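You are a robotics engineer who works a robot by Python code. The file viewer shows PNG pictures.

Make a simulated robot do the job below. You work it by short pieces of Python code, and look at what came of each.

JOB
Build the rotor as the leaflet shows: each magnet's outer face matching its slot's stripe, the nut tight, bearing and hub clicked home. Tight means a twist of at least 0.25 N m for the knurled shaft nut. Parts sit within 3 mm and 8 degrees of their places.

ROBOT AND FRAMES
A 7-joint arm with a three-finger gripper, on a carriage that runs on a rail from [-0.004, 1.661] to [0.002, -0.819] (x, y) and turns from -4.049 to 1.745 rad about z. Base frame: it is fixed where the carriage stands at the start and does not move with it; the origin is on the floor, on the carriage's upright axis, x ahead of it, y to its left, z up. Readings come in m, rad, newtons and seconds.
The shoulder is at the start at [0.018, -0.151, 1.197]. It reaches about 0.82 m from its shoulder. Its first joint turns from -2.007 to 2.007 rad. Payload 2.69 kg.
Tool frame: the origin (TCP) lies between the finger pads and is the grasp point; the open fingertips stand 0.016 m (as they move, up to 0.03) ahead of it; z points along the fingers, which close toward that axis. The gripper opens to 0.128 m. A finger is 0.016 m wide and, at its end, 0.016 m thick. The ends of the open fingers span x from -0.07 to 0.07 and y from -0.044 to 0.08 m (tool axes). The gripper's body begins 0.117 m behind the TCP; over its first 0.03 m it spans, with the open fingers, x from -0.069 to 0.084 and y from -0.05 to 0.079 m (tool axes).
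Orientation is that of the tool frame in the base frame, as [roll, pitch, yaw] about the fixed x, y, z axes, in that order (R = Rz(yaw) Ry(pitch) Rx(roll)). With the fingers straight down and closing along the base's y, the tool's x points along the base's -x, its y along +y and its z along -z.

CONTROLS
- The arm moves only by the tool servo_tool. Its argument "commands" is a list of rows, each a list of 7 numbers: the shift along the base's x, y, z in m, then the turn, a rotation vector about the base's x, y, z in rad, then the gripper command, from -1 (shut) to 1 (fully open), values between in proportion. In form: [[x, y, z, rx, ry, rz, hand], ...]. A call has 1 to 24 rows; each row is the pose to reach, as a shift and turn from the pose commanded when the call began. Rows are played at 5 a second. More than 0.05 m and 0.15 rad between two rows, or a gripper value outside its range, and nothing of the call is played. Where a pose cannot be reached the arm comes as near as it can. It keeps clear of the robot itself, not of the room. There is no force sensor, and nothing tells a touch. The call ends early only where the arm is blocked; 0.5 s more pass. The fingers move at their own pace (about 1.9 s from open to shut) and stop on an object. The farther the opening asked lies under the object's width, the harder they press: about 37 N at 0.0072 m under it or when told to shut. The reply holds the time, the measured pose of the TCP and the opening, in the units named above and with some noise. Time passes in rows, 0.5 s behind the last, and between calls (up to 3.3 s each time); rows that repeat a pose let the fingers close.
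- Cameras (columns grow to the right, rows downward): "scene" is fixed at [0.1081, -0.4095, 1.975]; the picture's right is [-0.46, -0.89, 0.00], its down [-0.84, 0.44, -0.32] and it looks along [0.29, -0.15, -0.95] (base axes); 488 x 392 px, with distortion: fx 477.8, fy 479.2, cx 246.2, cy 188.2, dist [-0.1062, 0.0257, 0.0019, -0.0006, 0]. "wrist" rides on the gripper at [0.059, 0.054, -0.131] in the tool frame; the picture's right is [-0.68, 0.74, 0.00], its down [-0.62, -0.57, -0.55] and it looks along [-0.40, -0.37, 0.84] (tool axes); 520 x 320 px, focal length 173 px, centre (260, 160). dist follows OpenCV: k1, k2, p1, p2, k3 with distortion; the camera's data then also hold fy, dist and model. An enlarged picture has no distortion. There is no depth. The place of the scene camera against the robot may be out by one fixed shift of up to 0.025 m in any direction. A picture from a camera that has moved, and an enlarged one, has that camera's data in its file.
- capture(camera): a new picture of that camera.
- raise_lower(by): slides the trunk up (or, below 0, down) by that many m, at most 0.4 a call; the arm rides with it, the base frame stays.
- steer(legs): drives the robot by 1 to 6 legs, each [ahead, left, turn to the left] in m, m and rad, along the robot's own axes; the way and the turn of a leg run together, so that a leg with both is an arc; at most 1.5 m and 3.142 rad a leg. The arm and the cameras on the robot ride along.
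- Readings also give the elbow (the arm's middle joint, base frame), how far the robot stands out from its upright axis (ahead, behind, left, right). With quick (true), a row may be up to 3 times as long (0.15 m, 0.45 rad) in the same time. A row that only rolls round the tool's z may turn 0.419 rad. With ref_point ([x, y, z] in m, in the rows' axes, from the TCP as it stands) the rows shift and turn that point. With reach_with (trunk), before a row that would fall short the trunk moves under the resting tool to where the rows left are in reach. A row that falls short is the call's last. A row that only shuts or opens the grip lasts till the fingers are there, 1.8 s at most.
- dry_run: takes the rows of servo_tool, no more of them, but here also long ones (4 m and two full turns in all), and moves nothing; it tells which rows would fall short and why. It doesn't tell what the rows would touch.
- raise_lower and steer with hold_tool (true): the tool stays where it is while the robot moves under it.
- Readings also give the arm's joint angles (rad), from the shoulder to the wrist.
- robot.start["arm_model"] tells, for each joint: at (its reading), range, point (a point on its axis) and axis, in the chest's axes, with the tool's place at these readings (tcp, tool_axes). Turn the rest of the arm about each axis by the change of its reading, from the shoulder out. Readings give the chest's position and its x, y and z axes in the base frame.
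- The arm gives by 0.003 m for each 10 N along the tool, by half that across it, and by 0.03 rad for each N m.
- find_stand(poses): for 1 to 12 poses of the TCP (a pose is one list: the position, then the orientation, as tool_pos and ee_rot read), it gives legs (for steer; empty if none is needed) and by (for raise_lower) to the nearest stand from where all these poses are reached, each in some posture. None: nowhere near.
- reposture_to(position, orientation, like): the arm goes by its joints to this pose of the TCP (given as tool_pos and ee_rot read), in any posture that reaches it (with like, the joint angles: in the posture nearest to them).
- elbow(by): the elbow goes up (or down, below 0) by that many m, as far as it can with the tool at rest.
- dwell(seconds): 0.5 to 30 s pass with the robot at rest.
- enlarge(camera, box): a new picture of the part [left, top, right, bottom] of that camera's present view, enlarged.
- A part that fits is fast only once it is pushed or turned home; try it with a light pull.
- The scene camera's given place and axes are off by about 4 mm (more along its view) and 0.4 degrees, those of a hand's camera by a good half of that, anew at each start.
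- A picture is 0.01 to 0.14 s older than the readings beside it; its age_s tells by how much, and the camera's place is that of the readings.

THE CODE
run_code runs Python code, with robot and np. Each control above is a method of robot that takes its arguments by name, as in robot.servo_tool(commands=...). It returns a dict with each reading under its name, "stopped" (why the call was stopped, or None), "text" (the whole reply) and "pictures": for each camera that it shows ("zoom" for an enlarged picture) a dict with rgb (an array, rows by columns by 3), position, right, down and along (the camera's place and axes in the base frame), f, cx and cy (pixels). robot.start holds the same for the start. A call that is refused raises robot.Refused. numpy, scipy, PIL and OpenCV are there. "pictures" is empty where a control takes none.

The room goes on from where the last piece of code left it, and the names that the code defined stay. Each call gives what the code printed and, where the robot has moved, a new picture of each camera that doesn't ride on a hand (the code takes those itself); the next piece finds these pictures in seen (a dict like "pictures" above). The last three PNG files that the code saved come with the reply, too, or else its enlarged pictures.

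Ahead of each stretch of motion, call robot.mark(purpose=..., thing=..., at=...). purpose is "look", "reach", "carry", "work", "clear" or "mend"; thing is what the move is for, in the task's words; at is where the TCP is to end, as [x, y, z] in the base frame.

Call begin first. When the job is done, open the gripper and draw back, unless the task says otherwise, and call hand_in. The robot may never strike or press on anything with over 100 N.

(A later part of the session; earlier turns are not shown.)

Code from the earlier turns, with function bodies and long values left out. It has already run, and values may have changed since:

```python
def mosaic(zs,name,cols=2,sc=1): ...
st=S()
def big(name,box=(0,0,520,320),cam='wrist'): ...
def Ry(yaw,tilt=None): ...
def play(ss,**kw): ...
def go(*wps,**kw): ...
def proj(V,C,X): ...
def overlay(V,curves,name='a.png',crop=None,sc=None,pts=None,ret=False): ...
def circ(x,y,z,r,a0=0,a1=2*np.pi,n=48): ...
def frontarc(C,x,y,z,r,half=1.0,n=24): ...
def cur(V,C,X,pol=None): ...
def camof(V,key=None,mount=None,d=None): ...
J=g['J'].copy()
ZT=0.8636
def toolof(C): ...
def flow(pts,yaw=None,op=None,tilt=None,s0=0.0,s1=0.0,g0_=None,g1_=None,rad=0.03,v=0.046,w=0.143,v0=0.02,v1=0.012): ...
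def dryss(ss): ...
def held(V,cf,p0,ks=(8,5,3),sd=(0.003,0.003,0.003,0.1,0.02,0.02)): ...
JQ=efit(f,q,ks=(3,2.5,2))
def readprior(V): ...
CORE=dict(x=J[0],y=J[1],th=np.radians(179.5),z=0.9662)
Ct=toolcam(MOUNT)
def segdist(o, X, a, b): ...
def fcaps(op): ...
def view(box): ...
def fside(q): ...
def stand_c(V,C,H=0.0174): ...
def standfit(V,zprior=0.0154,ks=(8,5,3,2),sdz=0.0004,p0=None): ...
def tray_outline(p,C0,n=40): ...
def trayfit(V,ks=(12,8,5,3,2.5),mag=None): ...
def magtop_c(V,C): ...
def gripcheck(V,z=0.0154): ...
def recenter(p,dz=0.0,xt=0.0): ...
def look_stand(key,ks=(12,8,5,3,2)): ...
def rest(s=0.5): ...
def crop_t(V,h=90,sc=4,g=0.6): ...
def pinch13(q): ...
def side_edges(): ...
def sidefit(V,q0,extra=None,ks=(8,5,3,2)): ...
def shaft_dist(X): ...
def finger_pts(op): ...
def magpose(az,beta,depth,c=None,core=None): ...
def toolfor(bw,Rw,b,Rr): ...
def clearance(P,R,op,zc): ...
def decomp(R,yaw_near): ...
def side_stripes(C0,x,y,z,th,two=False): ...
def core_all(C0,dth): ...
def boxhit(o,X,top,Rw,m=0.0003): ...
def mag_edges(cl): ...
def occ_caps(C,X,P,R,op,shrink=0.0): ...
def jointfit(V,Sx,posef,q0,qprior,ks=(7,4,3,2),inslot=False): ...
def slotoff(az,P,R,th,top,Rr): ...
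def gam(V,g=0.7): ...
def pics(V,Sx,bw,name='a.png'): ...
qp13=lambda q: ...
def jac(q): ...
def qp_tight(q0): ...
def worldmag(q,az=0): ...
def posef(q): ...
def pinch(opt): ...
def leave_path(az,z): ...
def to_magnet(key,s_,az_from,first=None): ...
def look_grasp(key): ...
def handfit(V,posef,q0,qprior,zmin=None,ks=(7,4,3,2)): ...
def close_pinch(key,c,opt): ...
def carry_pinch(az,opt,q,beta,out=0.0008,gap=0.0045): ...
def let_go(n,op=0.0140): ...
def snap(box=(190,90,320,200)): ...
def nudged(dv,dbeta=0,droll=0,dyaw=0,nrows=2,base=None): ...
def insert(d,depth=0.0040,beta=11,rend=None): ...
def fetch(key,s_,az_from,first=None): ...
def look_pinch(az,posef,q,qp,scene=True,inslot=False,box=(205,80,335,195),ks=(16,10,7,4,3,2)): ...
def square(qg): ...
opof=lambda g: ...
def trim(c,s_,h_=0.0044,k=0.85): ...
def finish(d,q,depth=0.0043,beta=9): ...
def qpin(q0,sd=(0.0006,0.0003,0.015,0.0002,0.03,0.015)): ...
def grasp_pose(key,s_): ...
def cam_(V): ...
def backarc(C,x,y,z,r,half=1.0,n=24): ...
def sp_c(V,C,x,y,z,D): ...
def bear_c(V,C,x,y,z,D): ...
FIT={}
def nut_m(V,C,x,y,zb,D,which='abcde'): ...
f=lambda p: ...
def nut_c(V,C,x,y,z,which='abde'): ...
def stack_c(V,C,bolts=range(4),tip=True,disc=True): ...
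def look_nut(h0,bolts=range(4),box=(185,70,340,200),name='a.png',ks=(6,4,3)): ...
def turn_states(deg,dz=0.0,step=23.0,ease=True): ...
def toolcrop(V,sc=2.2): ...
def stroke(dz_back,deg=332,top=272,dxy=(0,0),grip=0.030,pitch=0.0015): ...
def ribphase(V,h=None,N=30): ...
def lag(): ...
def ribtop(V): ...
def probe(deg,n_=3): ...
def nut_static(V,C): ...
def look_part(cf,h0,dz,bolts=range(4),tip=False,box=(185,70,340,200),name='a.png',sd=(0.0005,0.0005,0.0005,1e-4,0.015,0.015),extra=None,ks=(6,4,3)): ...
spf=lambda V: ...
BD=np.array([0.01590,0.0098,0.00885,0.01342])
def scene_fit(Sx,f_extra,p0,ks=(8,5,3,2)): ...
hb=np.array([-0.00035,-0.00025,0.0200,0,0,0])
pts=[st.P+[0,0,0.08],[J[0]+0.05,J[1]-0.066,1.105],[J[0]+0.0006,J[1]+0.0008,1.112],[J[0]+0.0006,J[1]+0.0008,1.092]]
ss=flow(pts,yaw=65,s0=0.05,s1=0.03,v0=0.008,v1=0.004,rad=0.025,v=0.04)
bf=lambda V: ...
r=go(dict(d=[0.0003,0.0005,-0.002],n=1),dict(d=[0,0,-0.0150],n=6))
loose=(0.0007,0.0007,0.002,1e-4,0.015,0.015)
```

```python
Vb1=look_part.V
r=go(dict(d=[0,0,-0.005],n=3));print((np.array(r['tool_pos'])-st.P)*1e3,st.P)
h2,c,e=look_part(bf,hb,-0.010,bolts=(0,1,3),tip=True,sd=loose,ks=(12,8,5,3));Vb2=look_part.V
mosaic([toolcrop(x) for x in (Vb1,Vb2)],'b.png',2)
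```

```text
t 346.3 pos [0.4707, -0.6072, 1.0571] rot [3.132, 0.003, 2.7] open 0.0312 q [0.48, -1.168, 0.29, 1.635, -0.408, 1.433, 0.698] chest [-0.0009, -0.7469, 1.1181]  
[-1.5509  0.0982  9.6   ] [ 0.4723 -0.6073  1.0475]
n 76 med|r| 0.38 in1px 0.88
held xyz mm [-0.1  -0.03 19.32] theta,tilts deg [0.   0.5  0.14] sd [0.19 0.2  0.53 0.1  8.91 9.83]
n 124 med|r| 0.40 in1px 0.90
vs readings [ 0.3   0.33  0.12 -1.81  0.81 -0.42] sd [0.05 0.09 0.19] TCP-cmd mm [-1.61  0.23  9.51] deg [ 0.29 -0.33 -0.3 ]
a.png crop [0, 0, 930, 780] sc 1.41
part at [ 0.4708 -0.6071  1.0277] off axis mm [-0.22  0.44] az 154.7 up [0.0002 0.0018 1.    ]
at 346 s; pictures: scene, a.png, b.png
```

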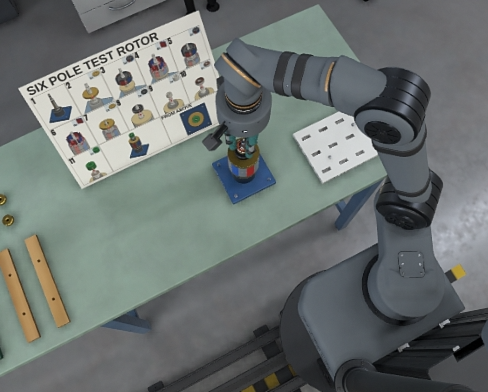

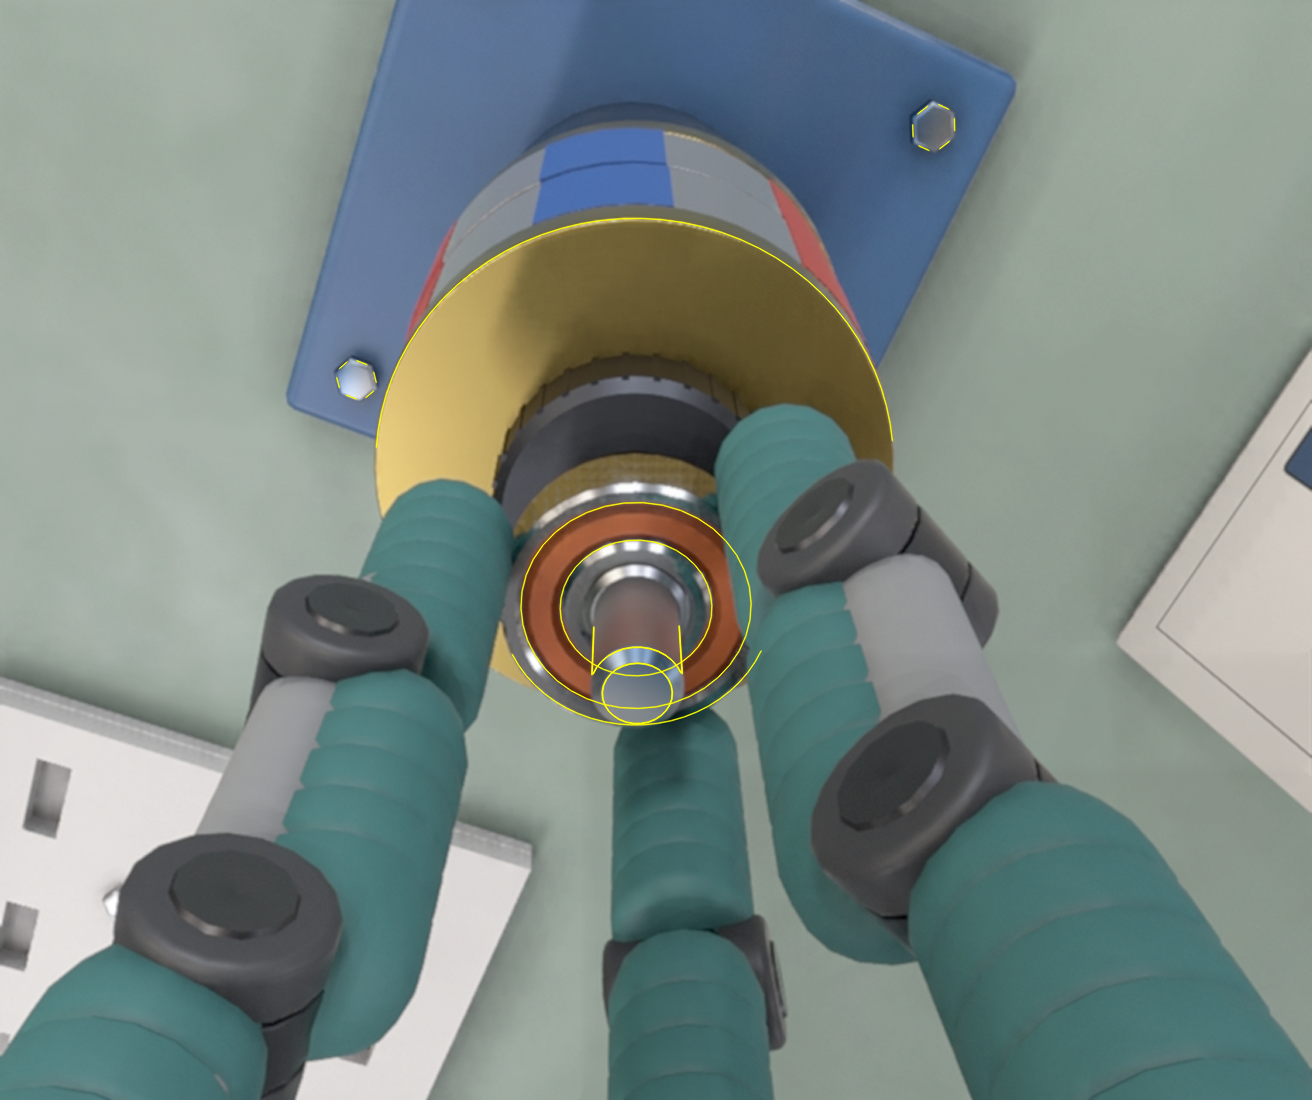

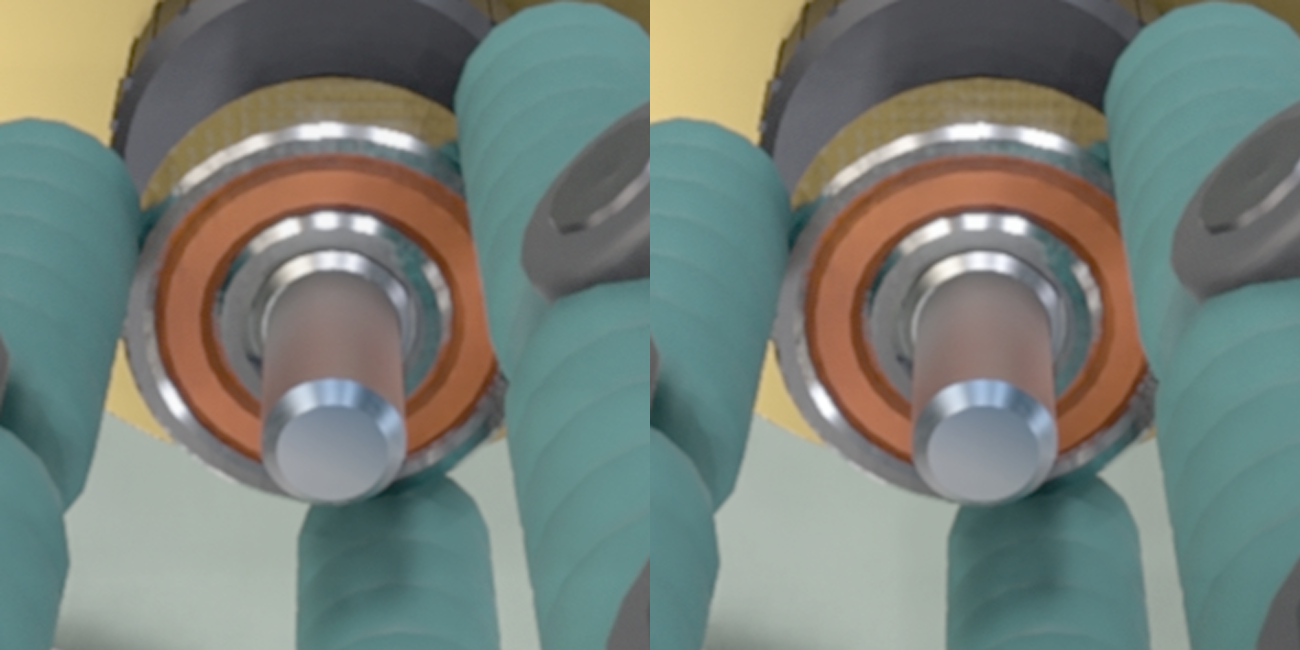

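```python
r=go(dict(P=[*st.P[:2],1.0565],n=2),dict(P=[*st.P[:2],1.0597],n=2));print((np.array(r['tool_pos'])-st.P)*1e3,st.P)
h2,c,e=look_part(bf,hb,-0.010,bolts=(0,1,3),tip=True,sd=loose,ks=(12,8,5,3));Vb3=look_part.V
mosaic([toolcrop(x) for x in (Vb2,Vb3)],'b.png',2)
```

```text
t 347.4 pos [0.471, -0.6071, 1.057] rot [3.139, -0.001, 2.701] open 0.0312 q [0.476, -1.162, 0.286, 1.635, -0.412, 1.445, 0.691] chest [0.0008, -0.7468, 1.1182]  
[-1.2509  0.1982 -2.7   ] [ 0.4723 -0.6073  1.0597]
n 72 med|r| 0.37 in1px 0.90
held xyz mm [-0.12 -0.11 19.34] theta,tilts deg [ 0.    0.62 -0.04] sd [0.19 0.2  0.53 0.1  8.88 9.83]
n 125 med|r| 0.39 in1px 0.90
vs readings [-0.76  0.32  0.18 -0.84  0.63 -0.62] sd [0.05 0.09 0.19] TCP-cmd mm [-1.42  0.3  -2.88] deg [ 0.13  0.05 -0.25]
a.png crop [0, 0, 930, 780] sc 1.41
part at [ 0.4708 -0.6072  1.0275] off axis mm [-0.22  0.31] az 154.75 up [0.0048 0.0078 1.    ]
at 347 s; pictures: scene, a.png, b.png
```

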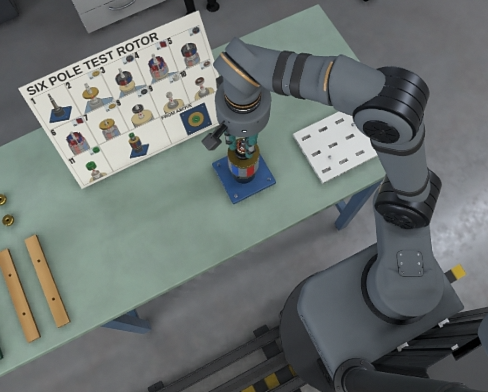

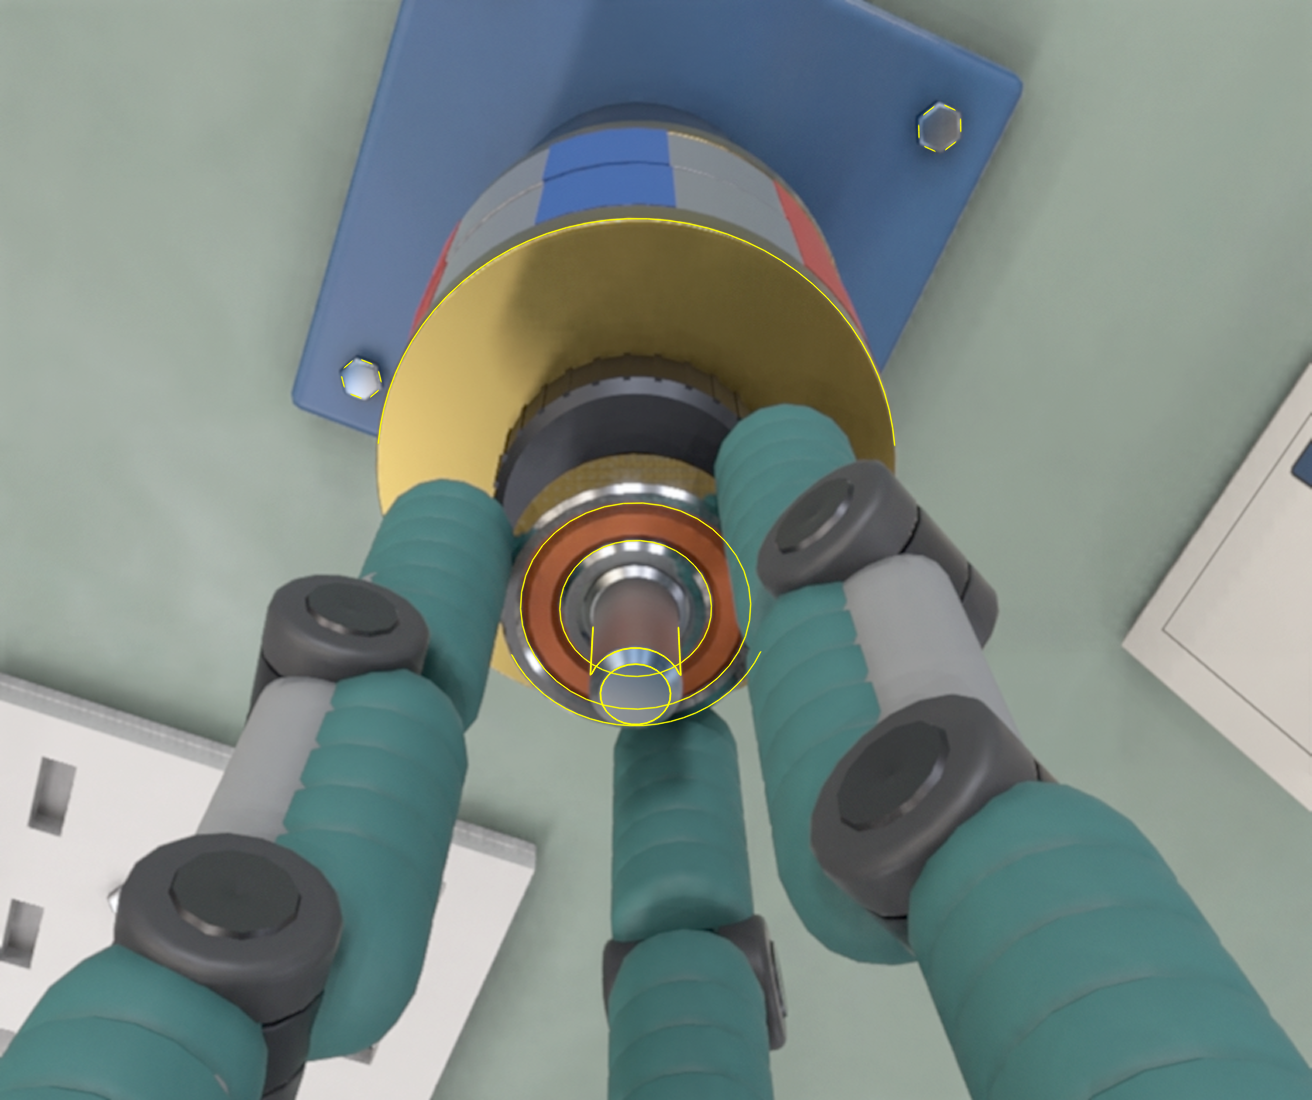

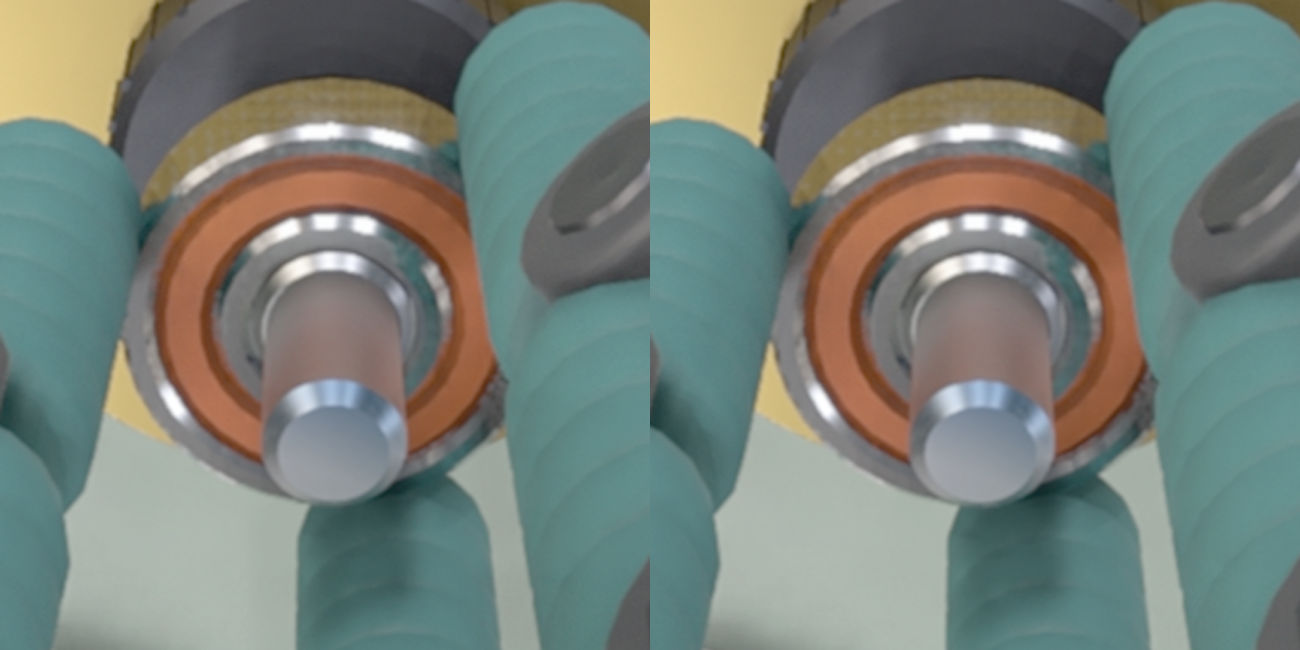

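```python
robot.mark(purpose='clear',thing='bearing',at=[*J,1.10])
r=go(dict(op=0.043));print('after opening',(np.array(r['tool_pos'])-st.P)*1e3)
HU=FIT['hub'][:2].copy();HD_=np.array([0.01692,0.0197,0.0050])
G=np.r_[HU+[0.0005,0],0.8962]
robot.mark(purpose='reach',thing='green hub',at=G.tolist())
ss=flow([[*st.P[:2],1.106],[J[0]-0.015,J[1]-0.08,1.098],[*G[:2],0.985],G],yaw=30,op=0.049,s0=0.04,s1=0.05,g0_=0.02,g1_=0.10,v0=0.008,v1=0.004,rad=0.028,v=0.043)
cl=[float(clearance(s_[:3],Ry(s_[3],s_[5:8]),opof(s_[4]),CORE['z'])[0]) for s_ in ss];print(len(ss),cl);assert min(cl)>10
dryss(ss);play(ss);rest()
V=view((215,100,305,185))
P_,R_=toolof(camof(V,d=readprior(V)));c0=R_.T@(np.r_[HU,ZT+HD_[1]]-P_);print(c0,(P_-st.P)*1e3)
def hub_c(V,C,x,y,z,D=None): return [(c[0],c[1],None,None) for c in sp_c(V,C,x,y,z,HD_ if D is None else D)]
hh_=held(V,lambda C:hub_c(V,C,0,0,0),[*c0,0,0,0],ks=(20,12,8,5,3),sd=(0.003,0.003,0.001,1e-4,0.004,0.004))
overlay(gam(V),held.cs,'a.png');Vh0=V
Sx=big('sx',(205,125,286,190),'scene')
zs=scene_fit(Sx,lambda V,C,p:[cur(V,C,frontarc(C,*J,p[0]-0.0004,BD[2],1.6,30)),cur(V,C,frontarc(C,*J,p[0]-0.0004,BD[3],2.2,40))],[1.036])
overlay(gam(Sx),scene_fit.cs,'b.png',sc=2)
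```

```text
t 348.1 pos [0.4722, -0.6073, 1.0609] rot [3.139, -0.001, 2.701] open 0.0432 q [0.471, -1.155, 0.283, 1.621, -0.419, 1.464, 0.682] chest [0.0004, -0.747, 1.1185]  
after opening [-0.0509 -0.0018  1.2   ]
15 [15.09, 19.12, 25.25, 58.4, 96.12, 131.04, 169.34, 208.81, 247.86, 286.32, 325.91, 355.01, 356.87, 356.97, 357.38]
t 351.6 pos [0.3975, -1.0048, 0.8953] rot [3.141, -0.006, 2.092] open 0.0492 q [1.213, -0.867, 0.459, 2.159, -0.152, 0.613, 0.522] chest [0.0019, -0.7463, 1.1162]  
t 352.1 pos [0.3976, -1.0047, 0.8955] rot [3.141, -0.006, 2.092] open 0.0492 q [1.213, -0.867, 0.457, 2.159, -0.152, 0.613, 0.524] chest [0.0018, -0.7463, 1.1162]  
[0.0021 0.0003 0.0117] [ 0.2849 -2.0307 -1.2247]
n 86 med|r| 0.29 in1px 0.92
held xyz mm [ 1.36 -0.72 11.95] theta,tilts deg [ 0.    0.06 -0.15] sd [0.08 0.08 0.22 0.1  3.08 2.96]
a.png crop [0, 0, 539, 510] sc 2.157
n 174 med|r| 0.39 in1px 0.84
[  -0.01    0.2     0.28 1034.06] [0.31 0.17 0.8  0.3 ]
b.png crop [0, 0, 488, 392] sc 2
at 352 s; pictures: scene, a.png, b.png
```

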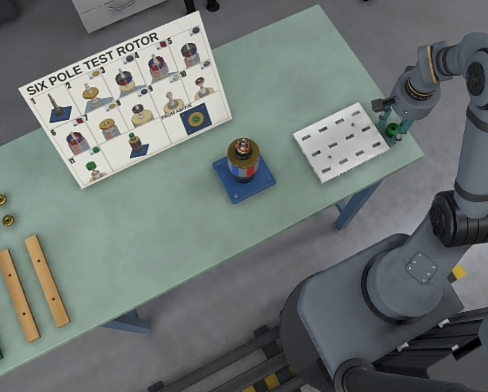

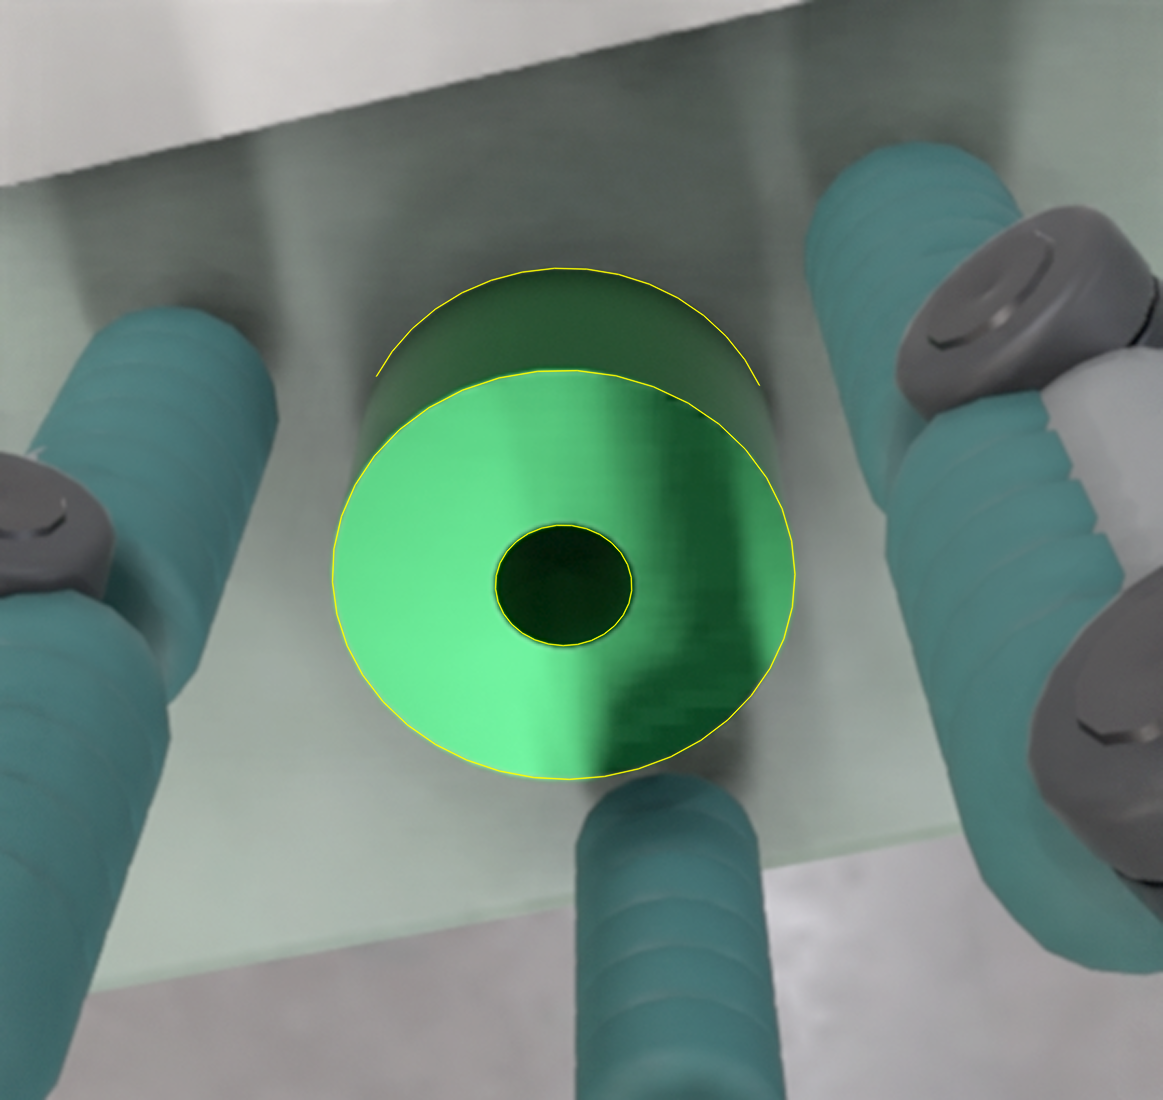

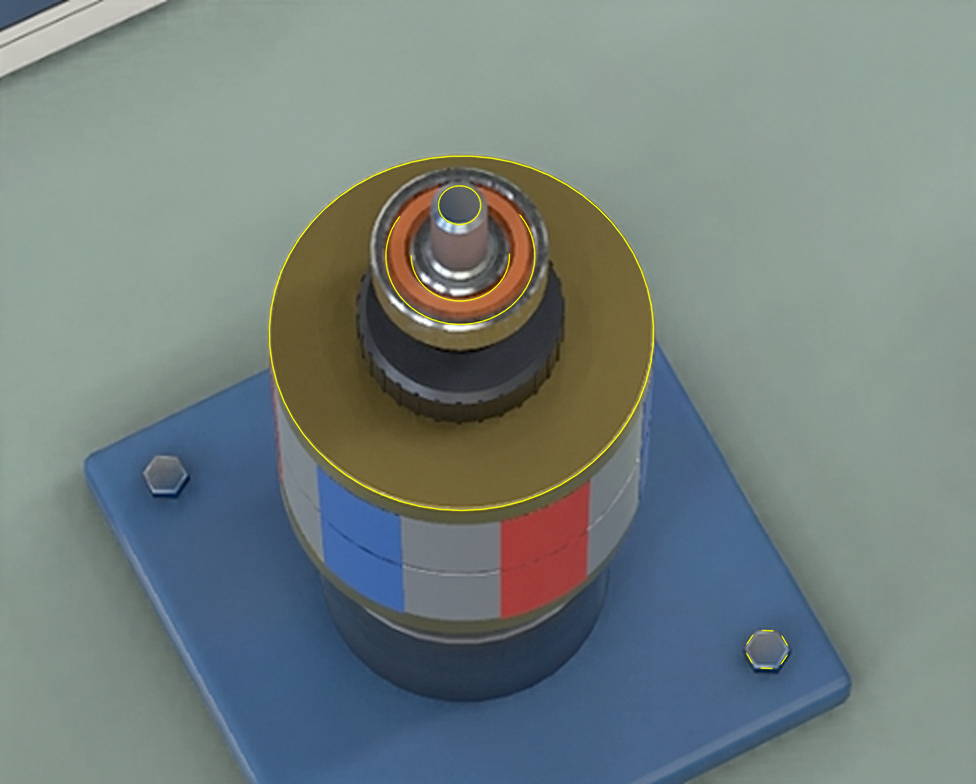

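```python
go(dict(op=0.024))
V=view((215,100,305,185))
def hub_m(V,C,x,y,z,op=None,D=None):
    D=HD_ if D is None else D;op=V['log']['opening'];o=[]
    Xs=[circ(x,y,z,D[0],n=60),circ(x,y,z,D[2],n=30),frontarc(C,x,y,z-D[1],D[0],0.8,20)]
    for X in Xs:
        uv=proj(V,C,X);o.append((V,uv,hubmask(V,uv,op),None))
    return o
def hubmask(V,uv,op):
    dirs=np.c_[(uv[:,0]-V['cx'])/V['f'],(uv[:,1]-V['cy'])/V['f'],np.ones(len(uv))]@Ct[1].T
    X=Ct[0]+dirs*((0.014-Ct[0][2])/dirs[:,2])[:,None];ok=np.ones(len(uv),bool)
    for a,b_,r_ in fcaps(op)[:6]+fcaps(op)[6:]: ok&=segdist(Ct[0],X,a,b_)>r_
    return ok
hh_=held(V,lambda C:hub_m(V,C,0,0,0),[-0.0003,-0.0003,0.012,0,0,0],ks=(12,8,5,3),sd=(0.003,0.003,0.002,1e-4,0.03,0.03))
overlay(gam(V),[c[1][c[2]] for c in hub_m(V,(np.diag([1,-1,-1.]).T@(Ct[0]-hh_[:3]),np.diag([1,-1,-1.]).T@Ct[1]),0,0,0)],'a.png')
```

```text
t 353.3 pos [0.3974, -1.005, 0.8955] rot [3.141, -0.006, 2.092] open 0.0325 q [1.213, -0.866, 0.457, 2.159, -0.152, 0.613, 0.522] chest [0.0018, -0.7463, 1.1162]  
n 79 med|r| 0.19 in1px 0.90
held xyz mm [-0.14 -0.32 11.77] theta,tilts deg [-0.    0.08 -0.71] sd [0.09 0.11 0.28 0.1  5.63 4.58]
a.png crop [0, 0, 539, 510] sc 2.157
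at 353 s; pictures: scene, a.png
```

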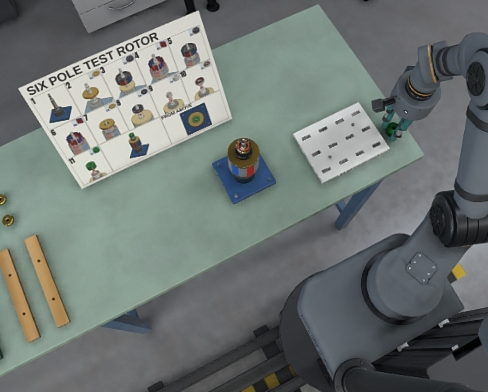

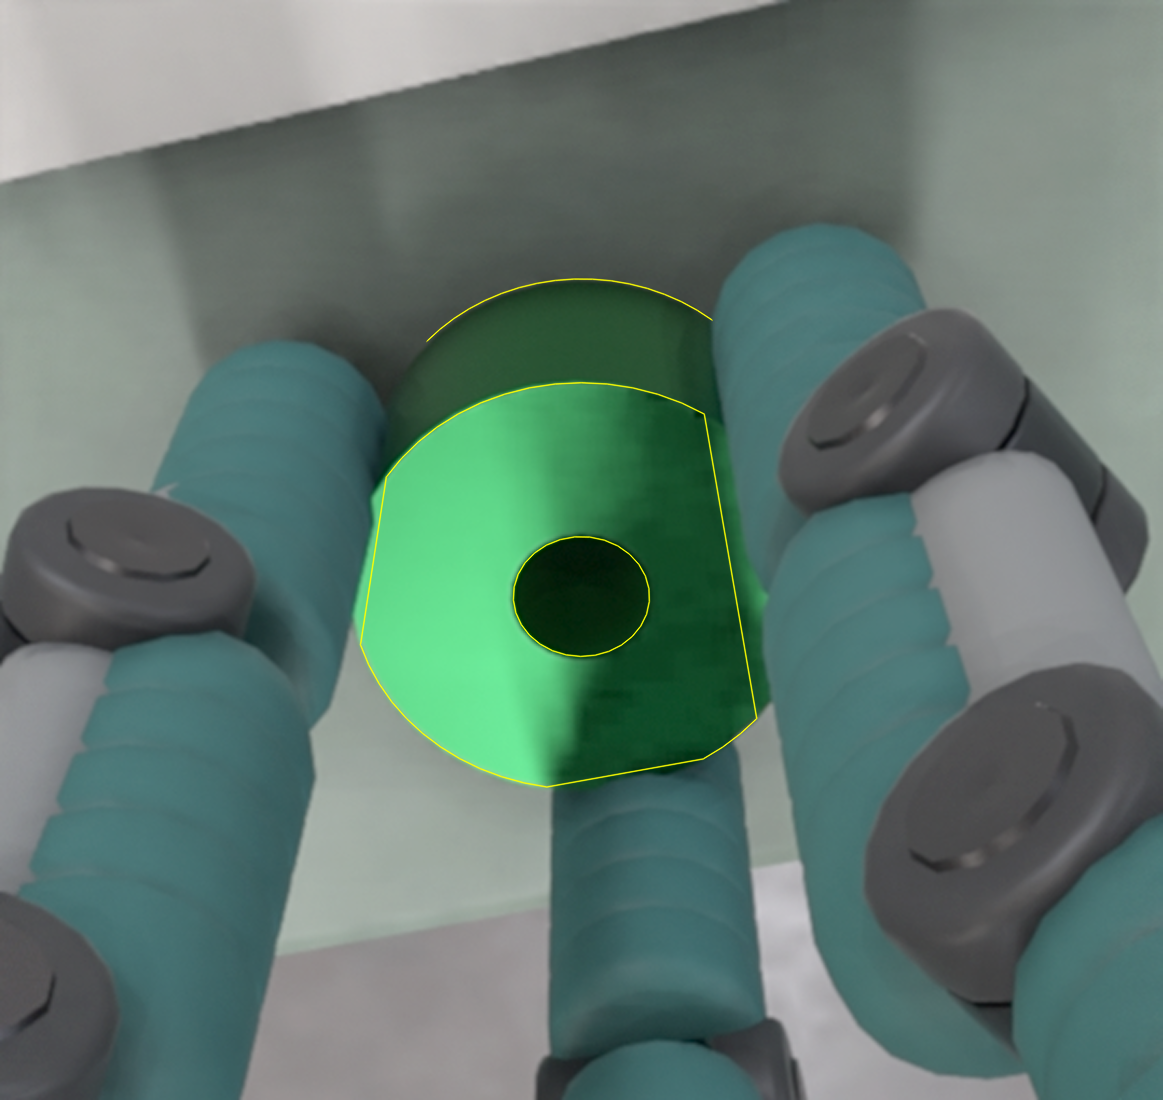

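```python
hh0=np.array([-0.0002,-0.0003,0.0119,0,0,0])
robot.mark(purpose='carry',thing='green hub',at=[*J,1.068])
T_=J+[0.0012,0.0]
pts=[st.P+[0,0,0.08],[J[0]-0.015,J[1]-0.085,1.108],[*T_,1.114],[*T_,1.0935]]
ss=flow(pts,yaw=65,s0=0.05,s1=0.03,v0=0.008,v1=0.004,rad=0.025,v=0.042);dryss(ss);play(ss);rest()
hf=lambda V:(lambda C:hub_m(V,C,0,0,0))
spx=lambda V,C:nut_c(V,C,*J,0.9995+0.010,'b')
h2,c,e=look_part(hf,hh0,-HD_[1],bolts=(0,1,3))
```

```text
t 356.8 pos [0.4697, -0.608, 1.0922] rot [3.137, -0.002, 2.702] open 0.0325 q [0.386, -1.056, 0.223, 1.567, -0.476, 1.611, 0.609] chest [0.0018, -0.7464, 1.116]  
t 357.3 pos [0.4697, -0.6078, 1.0917] rot [3.137, -0.002, 2.702] open 0.0325 q [0.386, -1.056, 0.223, 1.569, -0.476, 1.609, 0.611] chest [0.0018, -0.7463, 1.1159]  
n 81 med|r| 0.42 in1px 0.70
held xyz mm [-0.43 -0.37 12.23] theta,tilts deg [ 0.    0.17 -0.39] sd [0.08 0.1  0.25 0.1  5.76 4.66]
n 76 med|r| 0.39 in1px 0.89
vs readings [ 0.11  0.95  0.7  -1.6   0.14 -0.83] sd [0.12 0.13 0.41] TCP-cmd mm [-2.24  0.76 -1.08] deg [ 0.11  0.07 -0.19]
a.png crop [0, 0, 930, 780] sc 1.41
part at [ 0.4703 -0.6073  1.0605] off axis mm [-0.75  0.19] az 154.81 up [-0.0038  0.0038  1.    ]
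at 357 s; pictures: scene, a.png
```

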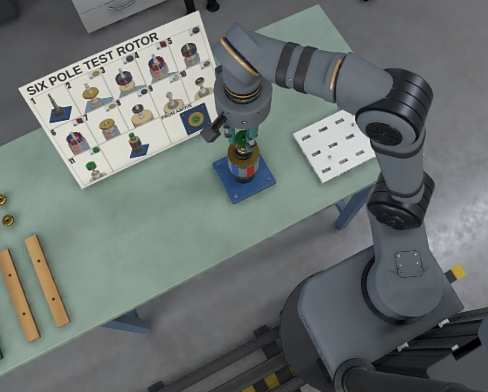

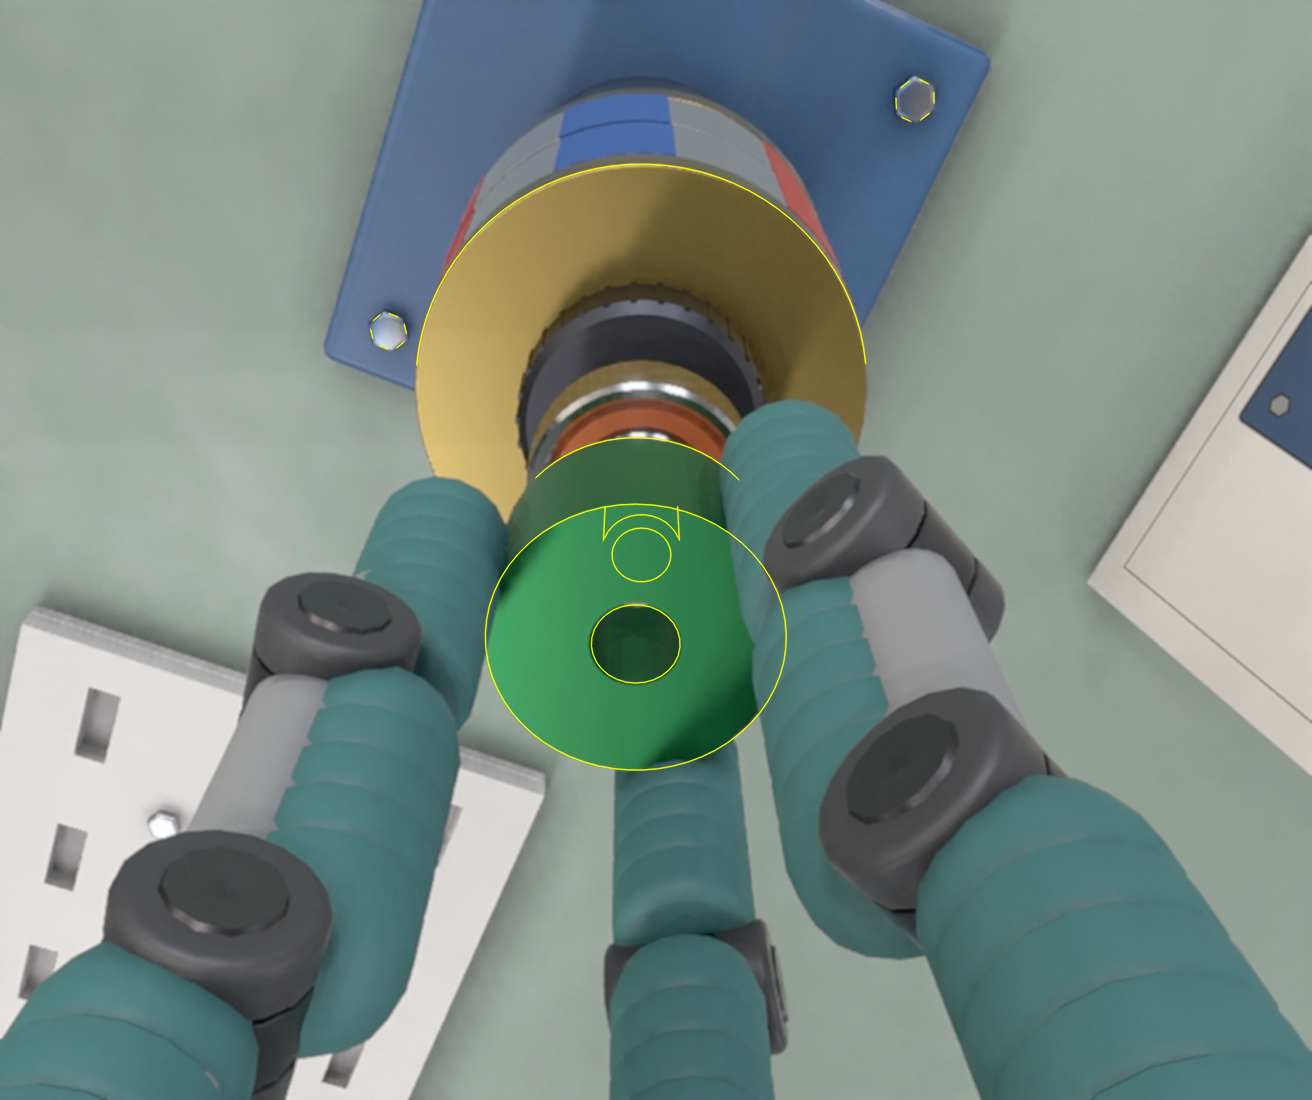

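```python
r=go(dict(P=[0.4720,-0.6071,1.0895],n=2),dict(P=[0.4720,-0.6071,1.0830],n=3));print((np.array(r['tool_pos'])-st.P)*1e3,st.P)
h2,c,e=look_part(hf,hh0,-HD_[1],bolts=(0,1,3),sd=(0.0007,0.0007,0.001,1e-4,0.02,0.02))
```

```text
t 358.5 pos [0.471, -0.6074, 1.0824] rot [3.139, -0.002, 2.702] open 0.0325 q [0.394, -1.065, 0.234, 1.595, -0.459, 1.562, 0.632] chest [0.0019, -0.7462, 1.1159]  
[-1.  -0.3 -0.6] [ 0.472  -0.6071  1.083 ]
n 81 med|r| 0.34 in1px 0.77
held xyz mm [-0.33 -0.3  12.03] theta,tilts deg [-0.   -0.   -0.15] sd [0.09 0.11 0.27 0.1  5.84 4.81]
n 76 med|r| 0.35 in1px 0.87
vs readings [ 0.18  0.52  0.29 -1.7   0.4  -0.83] sd [0.11 0.12 0.39] TCP-cmd mm [-1.27  0.66 -0.16] deg [ 0.03  0.1  -0.24]
a.png crop [0, 0, 930, 780] sc 1.41
part at [ 0.4709 -0.6069  1.0511] off axis mm [-0.15  0.65] az 154.76 up [-0.0008  0.0005  1.    ]
at 359 s; pictures: scene, a.png
```

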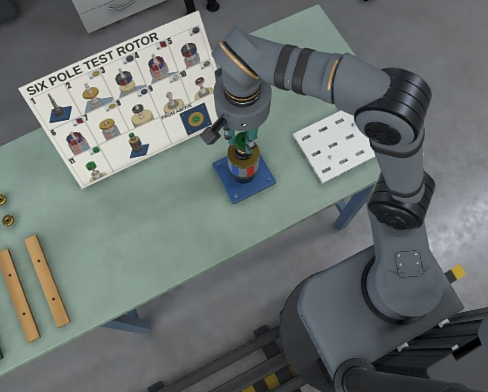

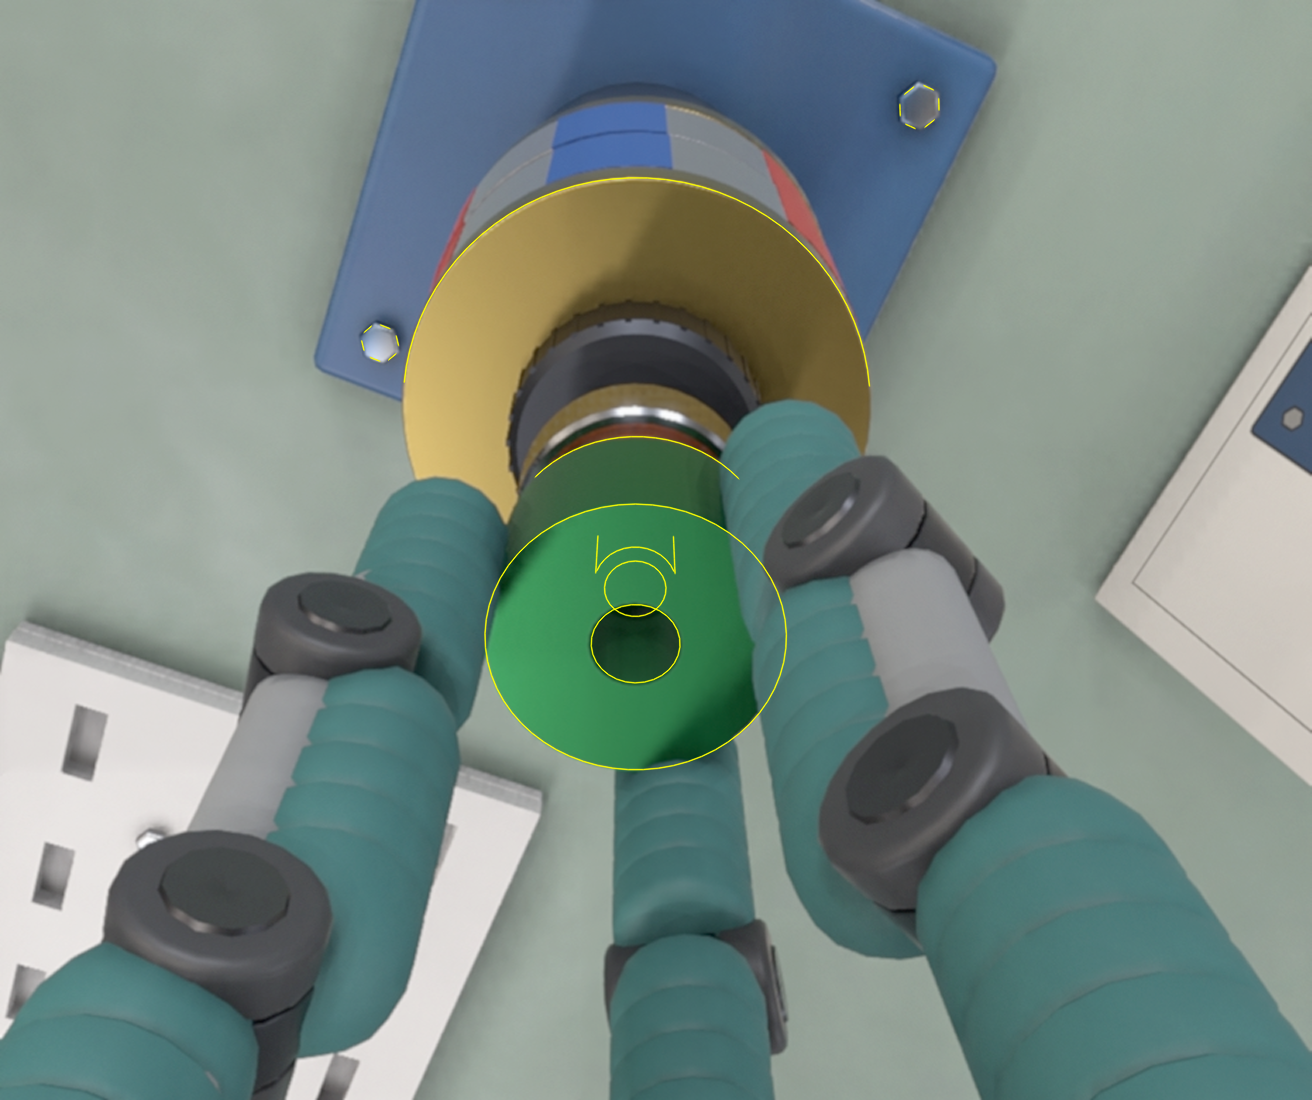

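```python
robot.mark(purpose='work',thing='green hub',at=[*J,1.0685])
r=go(dict(P=[0.4720,-0.6072,1.0630],n=7));print((np.array(r['tool_pos'])-st.P)*1e3,st.P)
tipc=lambda V,C:[(V,proj(V,C,circ(*J,JQ[3],JQ[4],n=30)),None,None)]
h2,c,e=look_part(hf,hh0,-HD_[1],bolts=(0,1,3),sd=(0.0007,0.0007,0.002,1e-4,0.02,0.02),ks=(10,6,4,3));Vh1=look_part.V
```

```text
t 360.2 pos [0.4719, -0.608, 1.0694] rot [3.136, 0.001, 2.702] open 0.0328 q [0.407, -1.08, 0.25, 1.634, -0.433, 1.492, 0.661] chest [-0.0001, -0.7491, 1.1168]  
[-0.1 -0.8  6.4] [ 0.472  -0.6072  1.063 ]
n 81 med|r| 0.26 in1px 0.78
held xyz mm [-0.54 -0.35 12.21] theta,tilts deg [0.   0.25 0.06] sd [0.08 0.1  0.26 0.1  5.34 4.53]
n 76 med|r| 0.35 in1px 0.86
vs readings [-1.15  1.34  0.59 -1.8   1.01 -0.54] sd [0.1  0.12 0.37] TCP-cmd mm [-1.33  0.24  6.85] deg [ 0.11 -0.1  -0.19]
a.png crop [0, 0, 930, 780] sc 1.41
part at [ 0.471  -0.6075  1.0379] off axis mm [-0.04 -0.01] az 154.81 up [0.001  0.0016 1.    ]
at 360 s; pictures: scene, a.png
```

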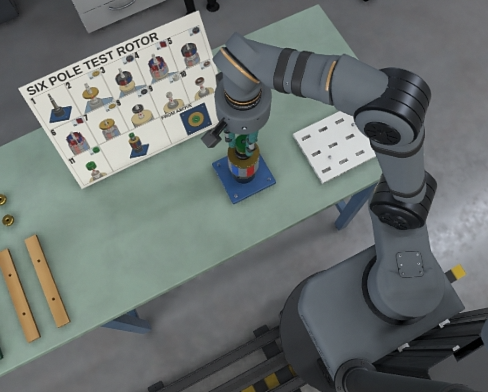

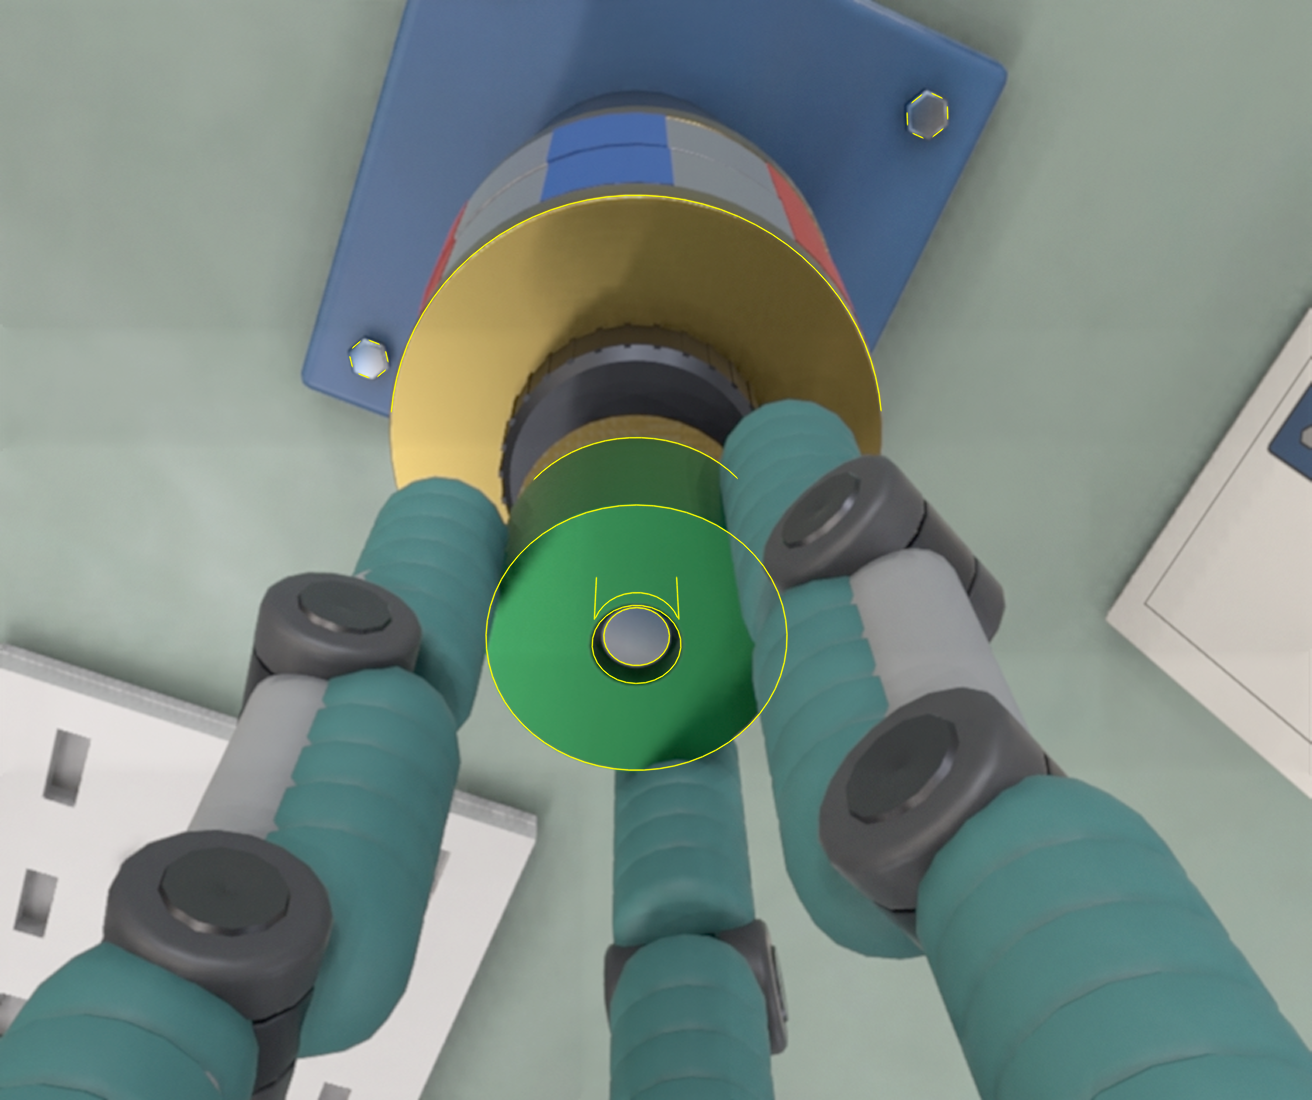

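```python
r=go(dict(d=[0,0,-0.004],n=3));print((np.array(r['tool_pos'])-st.P)*1e3,st.P)
h2,c,e=look_part(hf,hh0,-HD_[1],bolts=(0,1,3),sd=(0.0007,0.0007,0.002,1e-4,0.02,0.02),ks=(10,6,4,3));Vh2=look_part.V
mosaic([toolcrop(x) for x in (Vh1,Vh2)],'b.png',2)
```

```text
t 360.9 pos [0.4718, -0.6081, 1.0693] rot [3.132, 0.005, 2.703] open 0.0328 q [0.408, -1.084, 0.248, 1.635, -0.431, 1.485, 0.665] chest [-0.0003, -0.7483, 1.1168]  
[-0.2 -0.9 10.3] [ 0.472  -0.6072  1.059 ]
n 81 med|r| 0.26 in1px 0.78
held xyz mm [-0.56 -0.29 12.1 ] theta,tilts deg [0.   0.42 0.26] sd [0.08 0.1  0.25 0.1  5.34 4.48]
n 76 med|r| 0.41 in1px 0.86
vs readings [-0.66  0.38  0.31 -1.67  0.77 -0.73] sd [0.1  0.12 0.38] TCP-cmd mm [-1.43  0.27 10.95] deg [ 0.21 -0.4  -0.17]
a.png crop [0, 0, 930, 780] sc 1.41
part at [ 0.471  -0.6074  1.0381] off axis mm [-0.02  0.09] az 154.83 up [0.0001 0.001  1.    ]
at 361 s; pictures: scene, a.png, b.png
```

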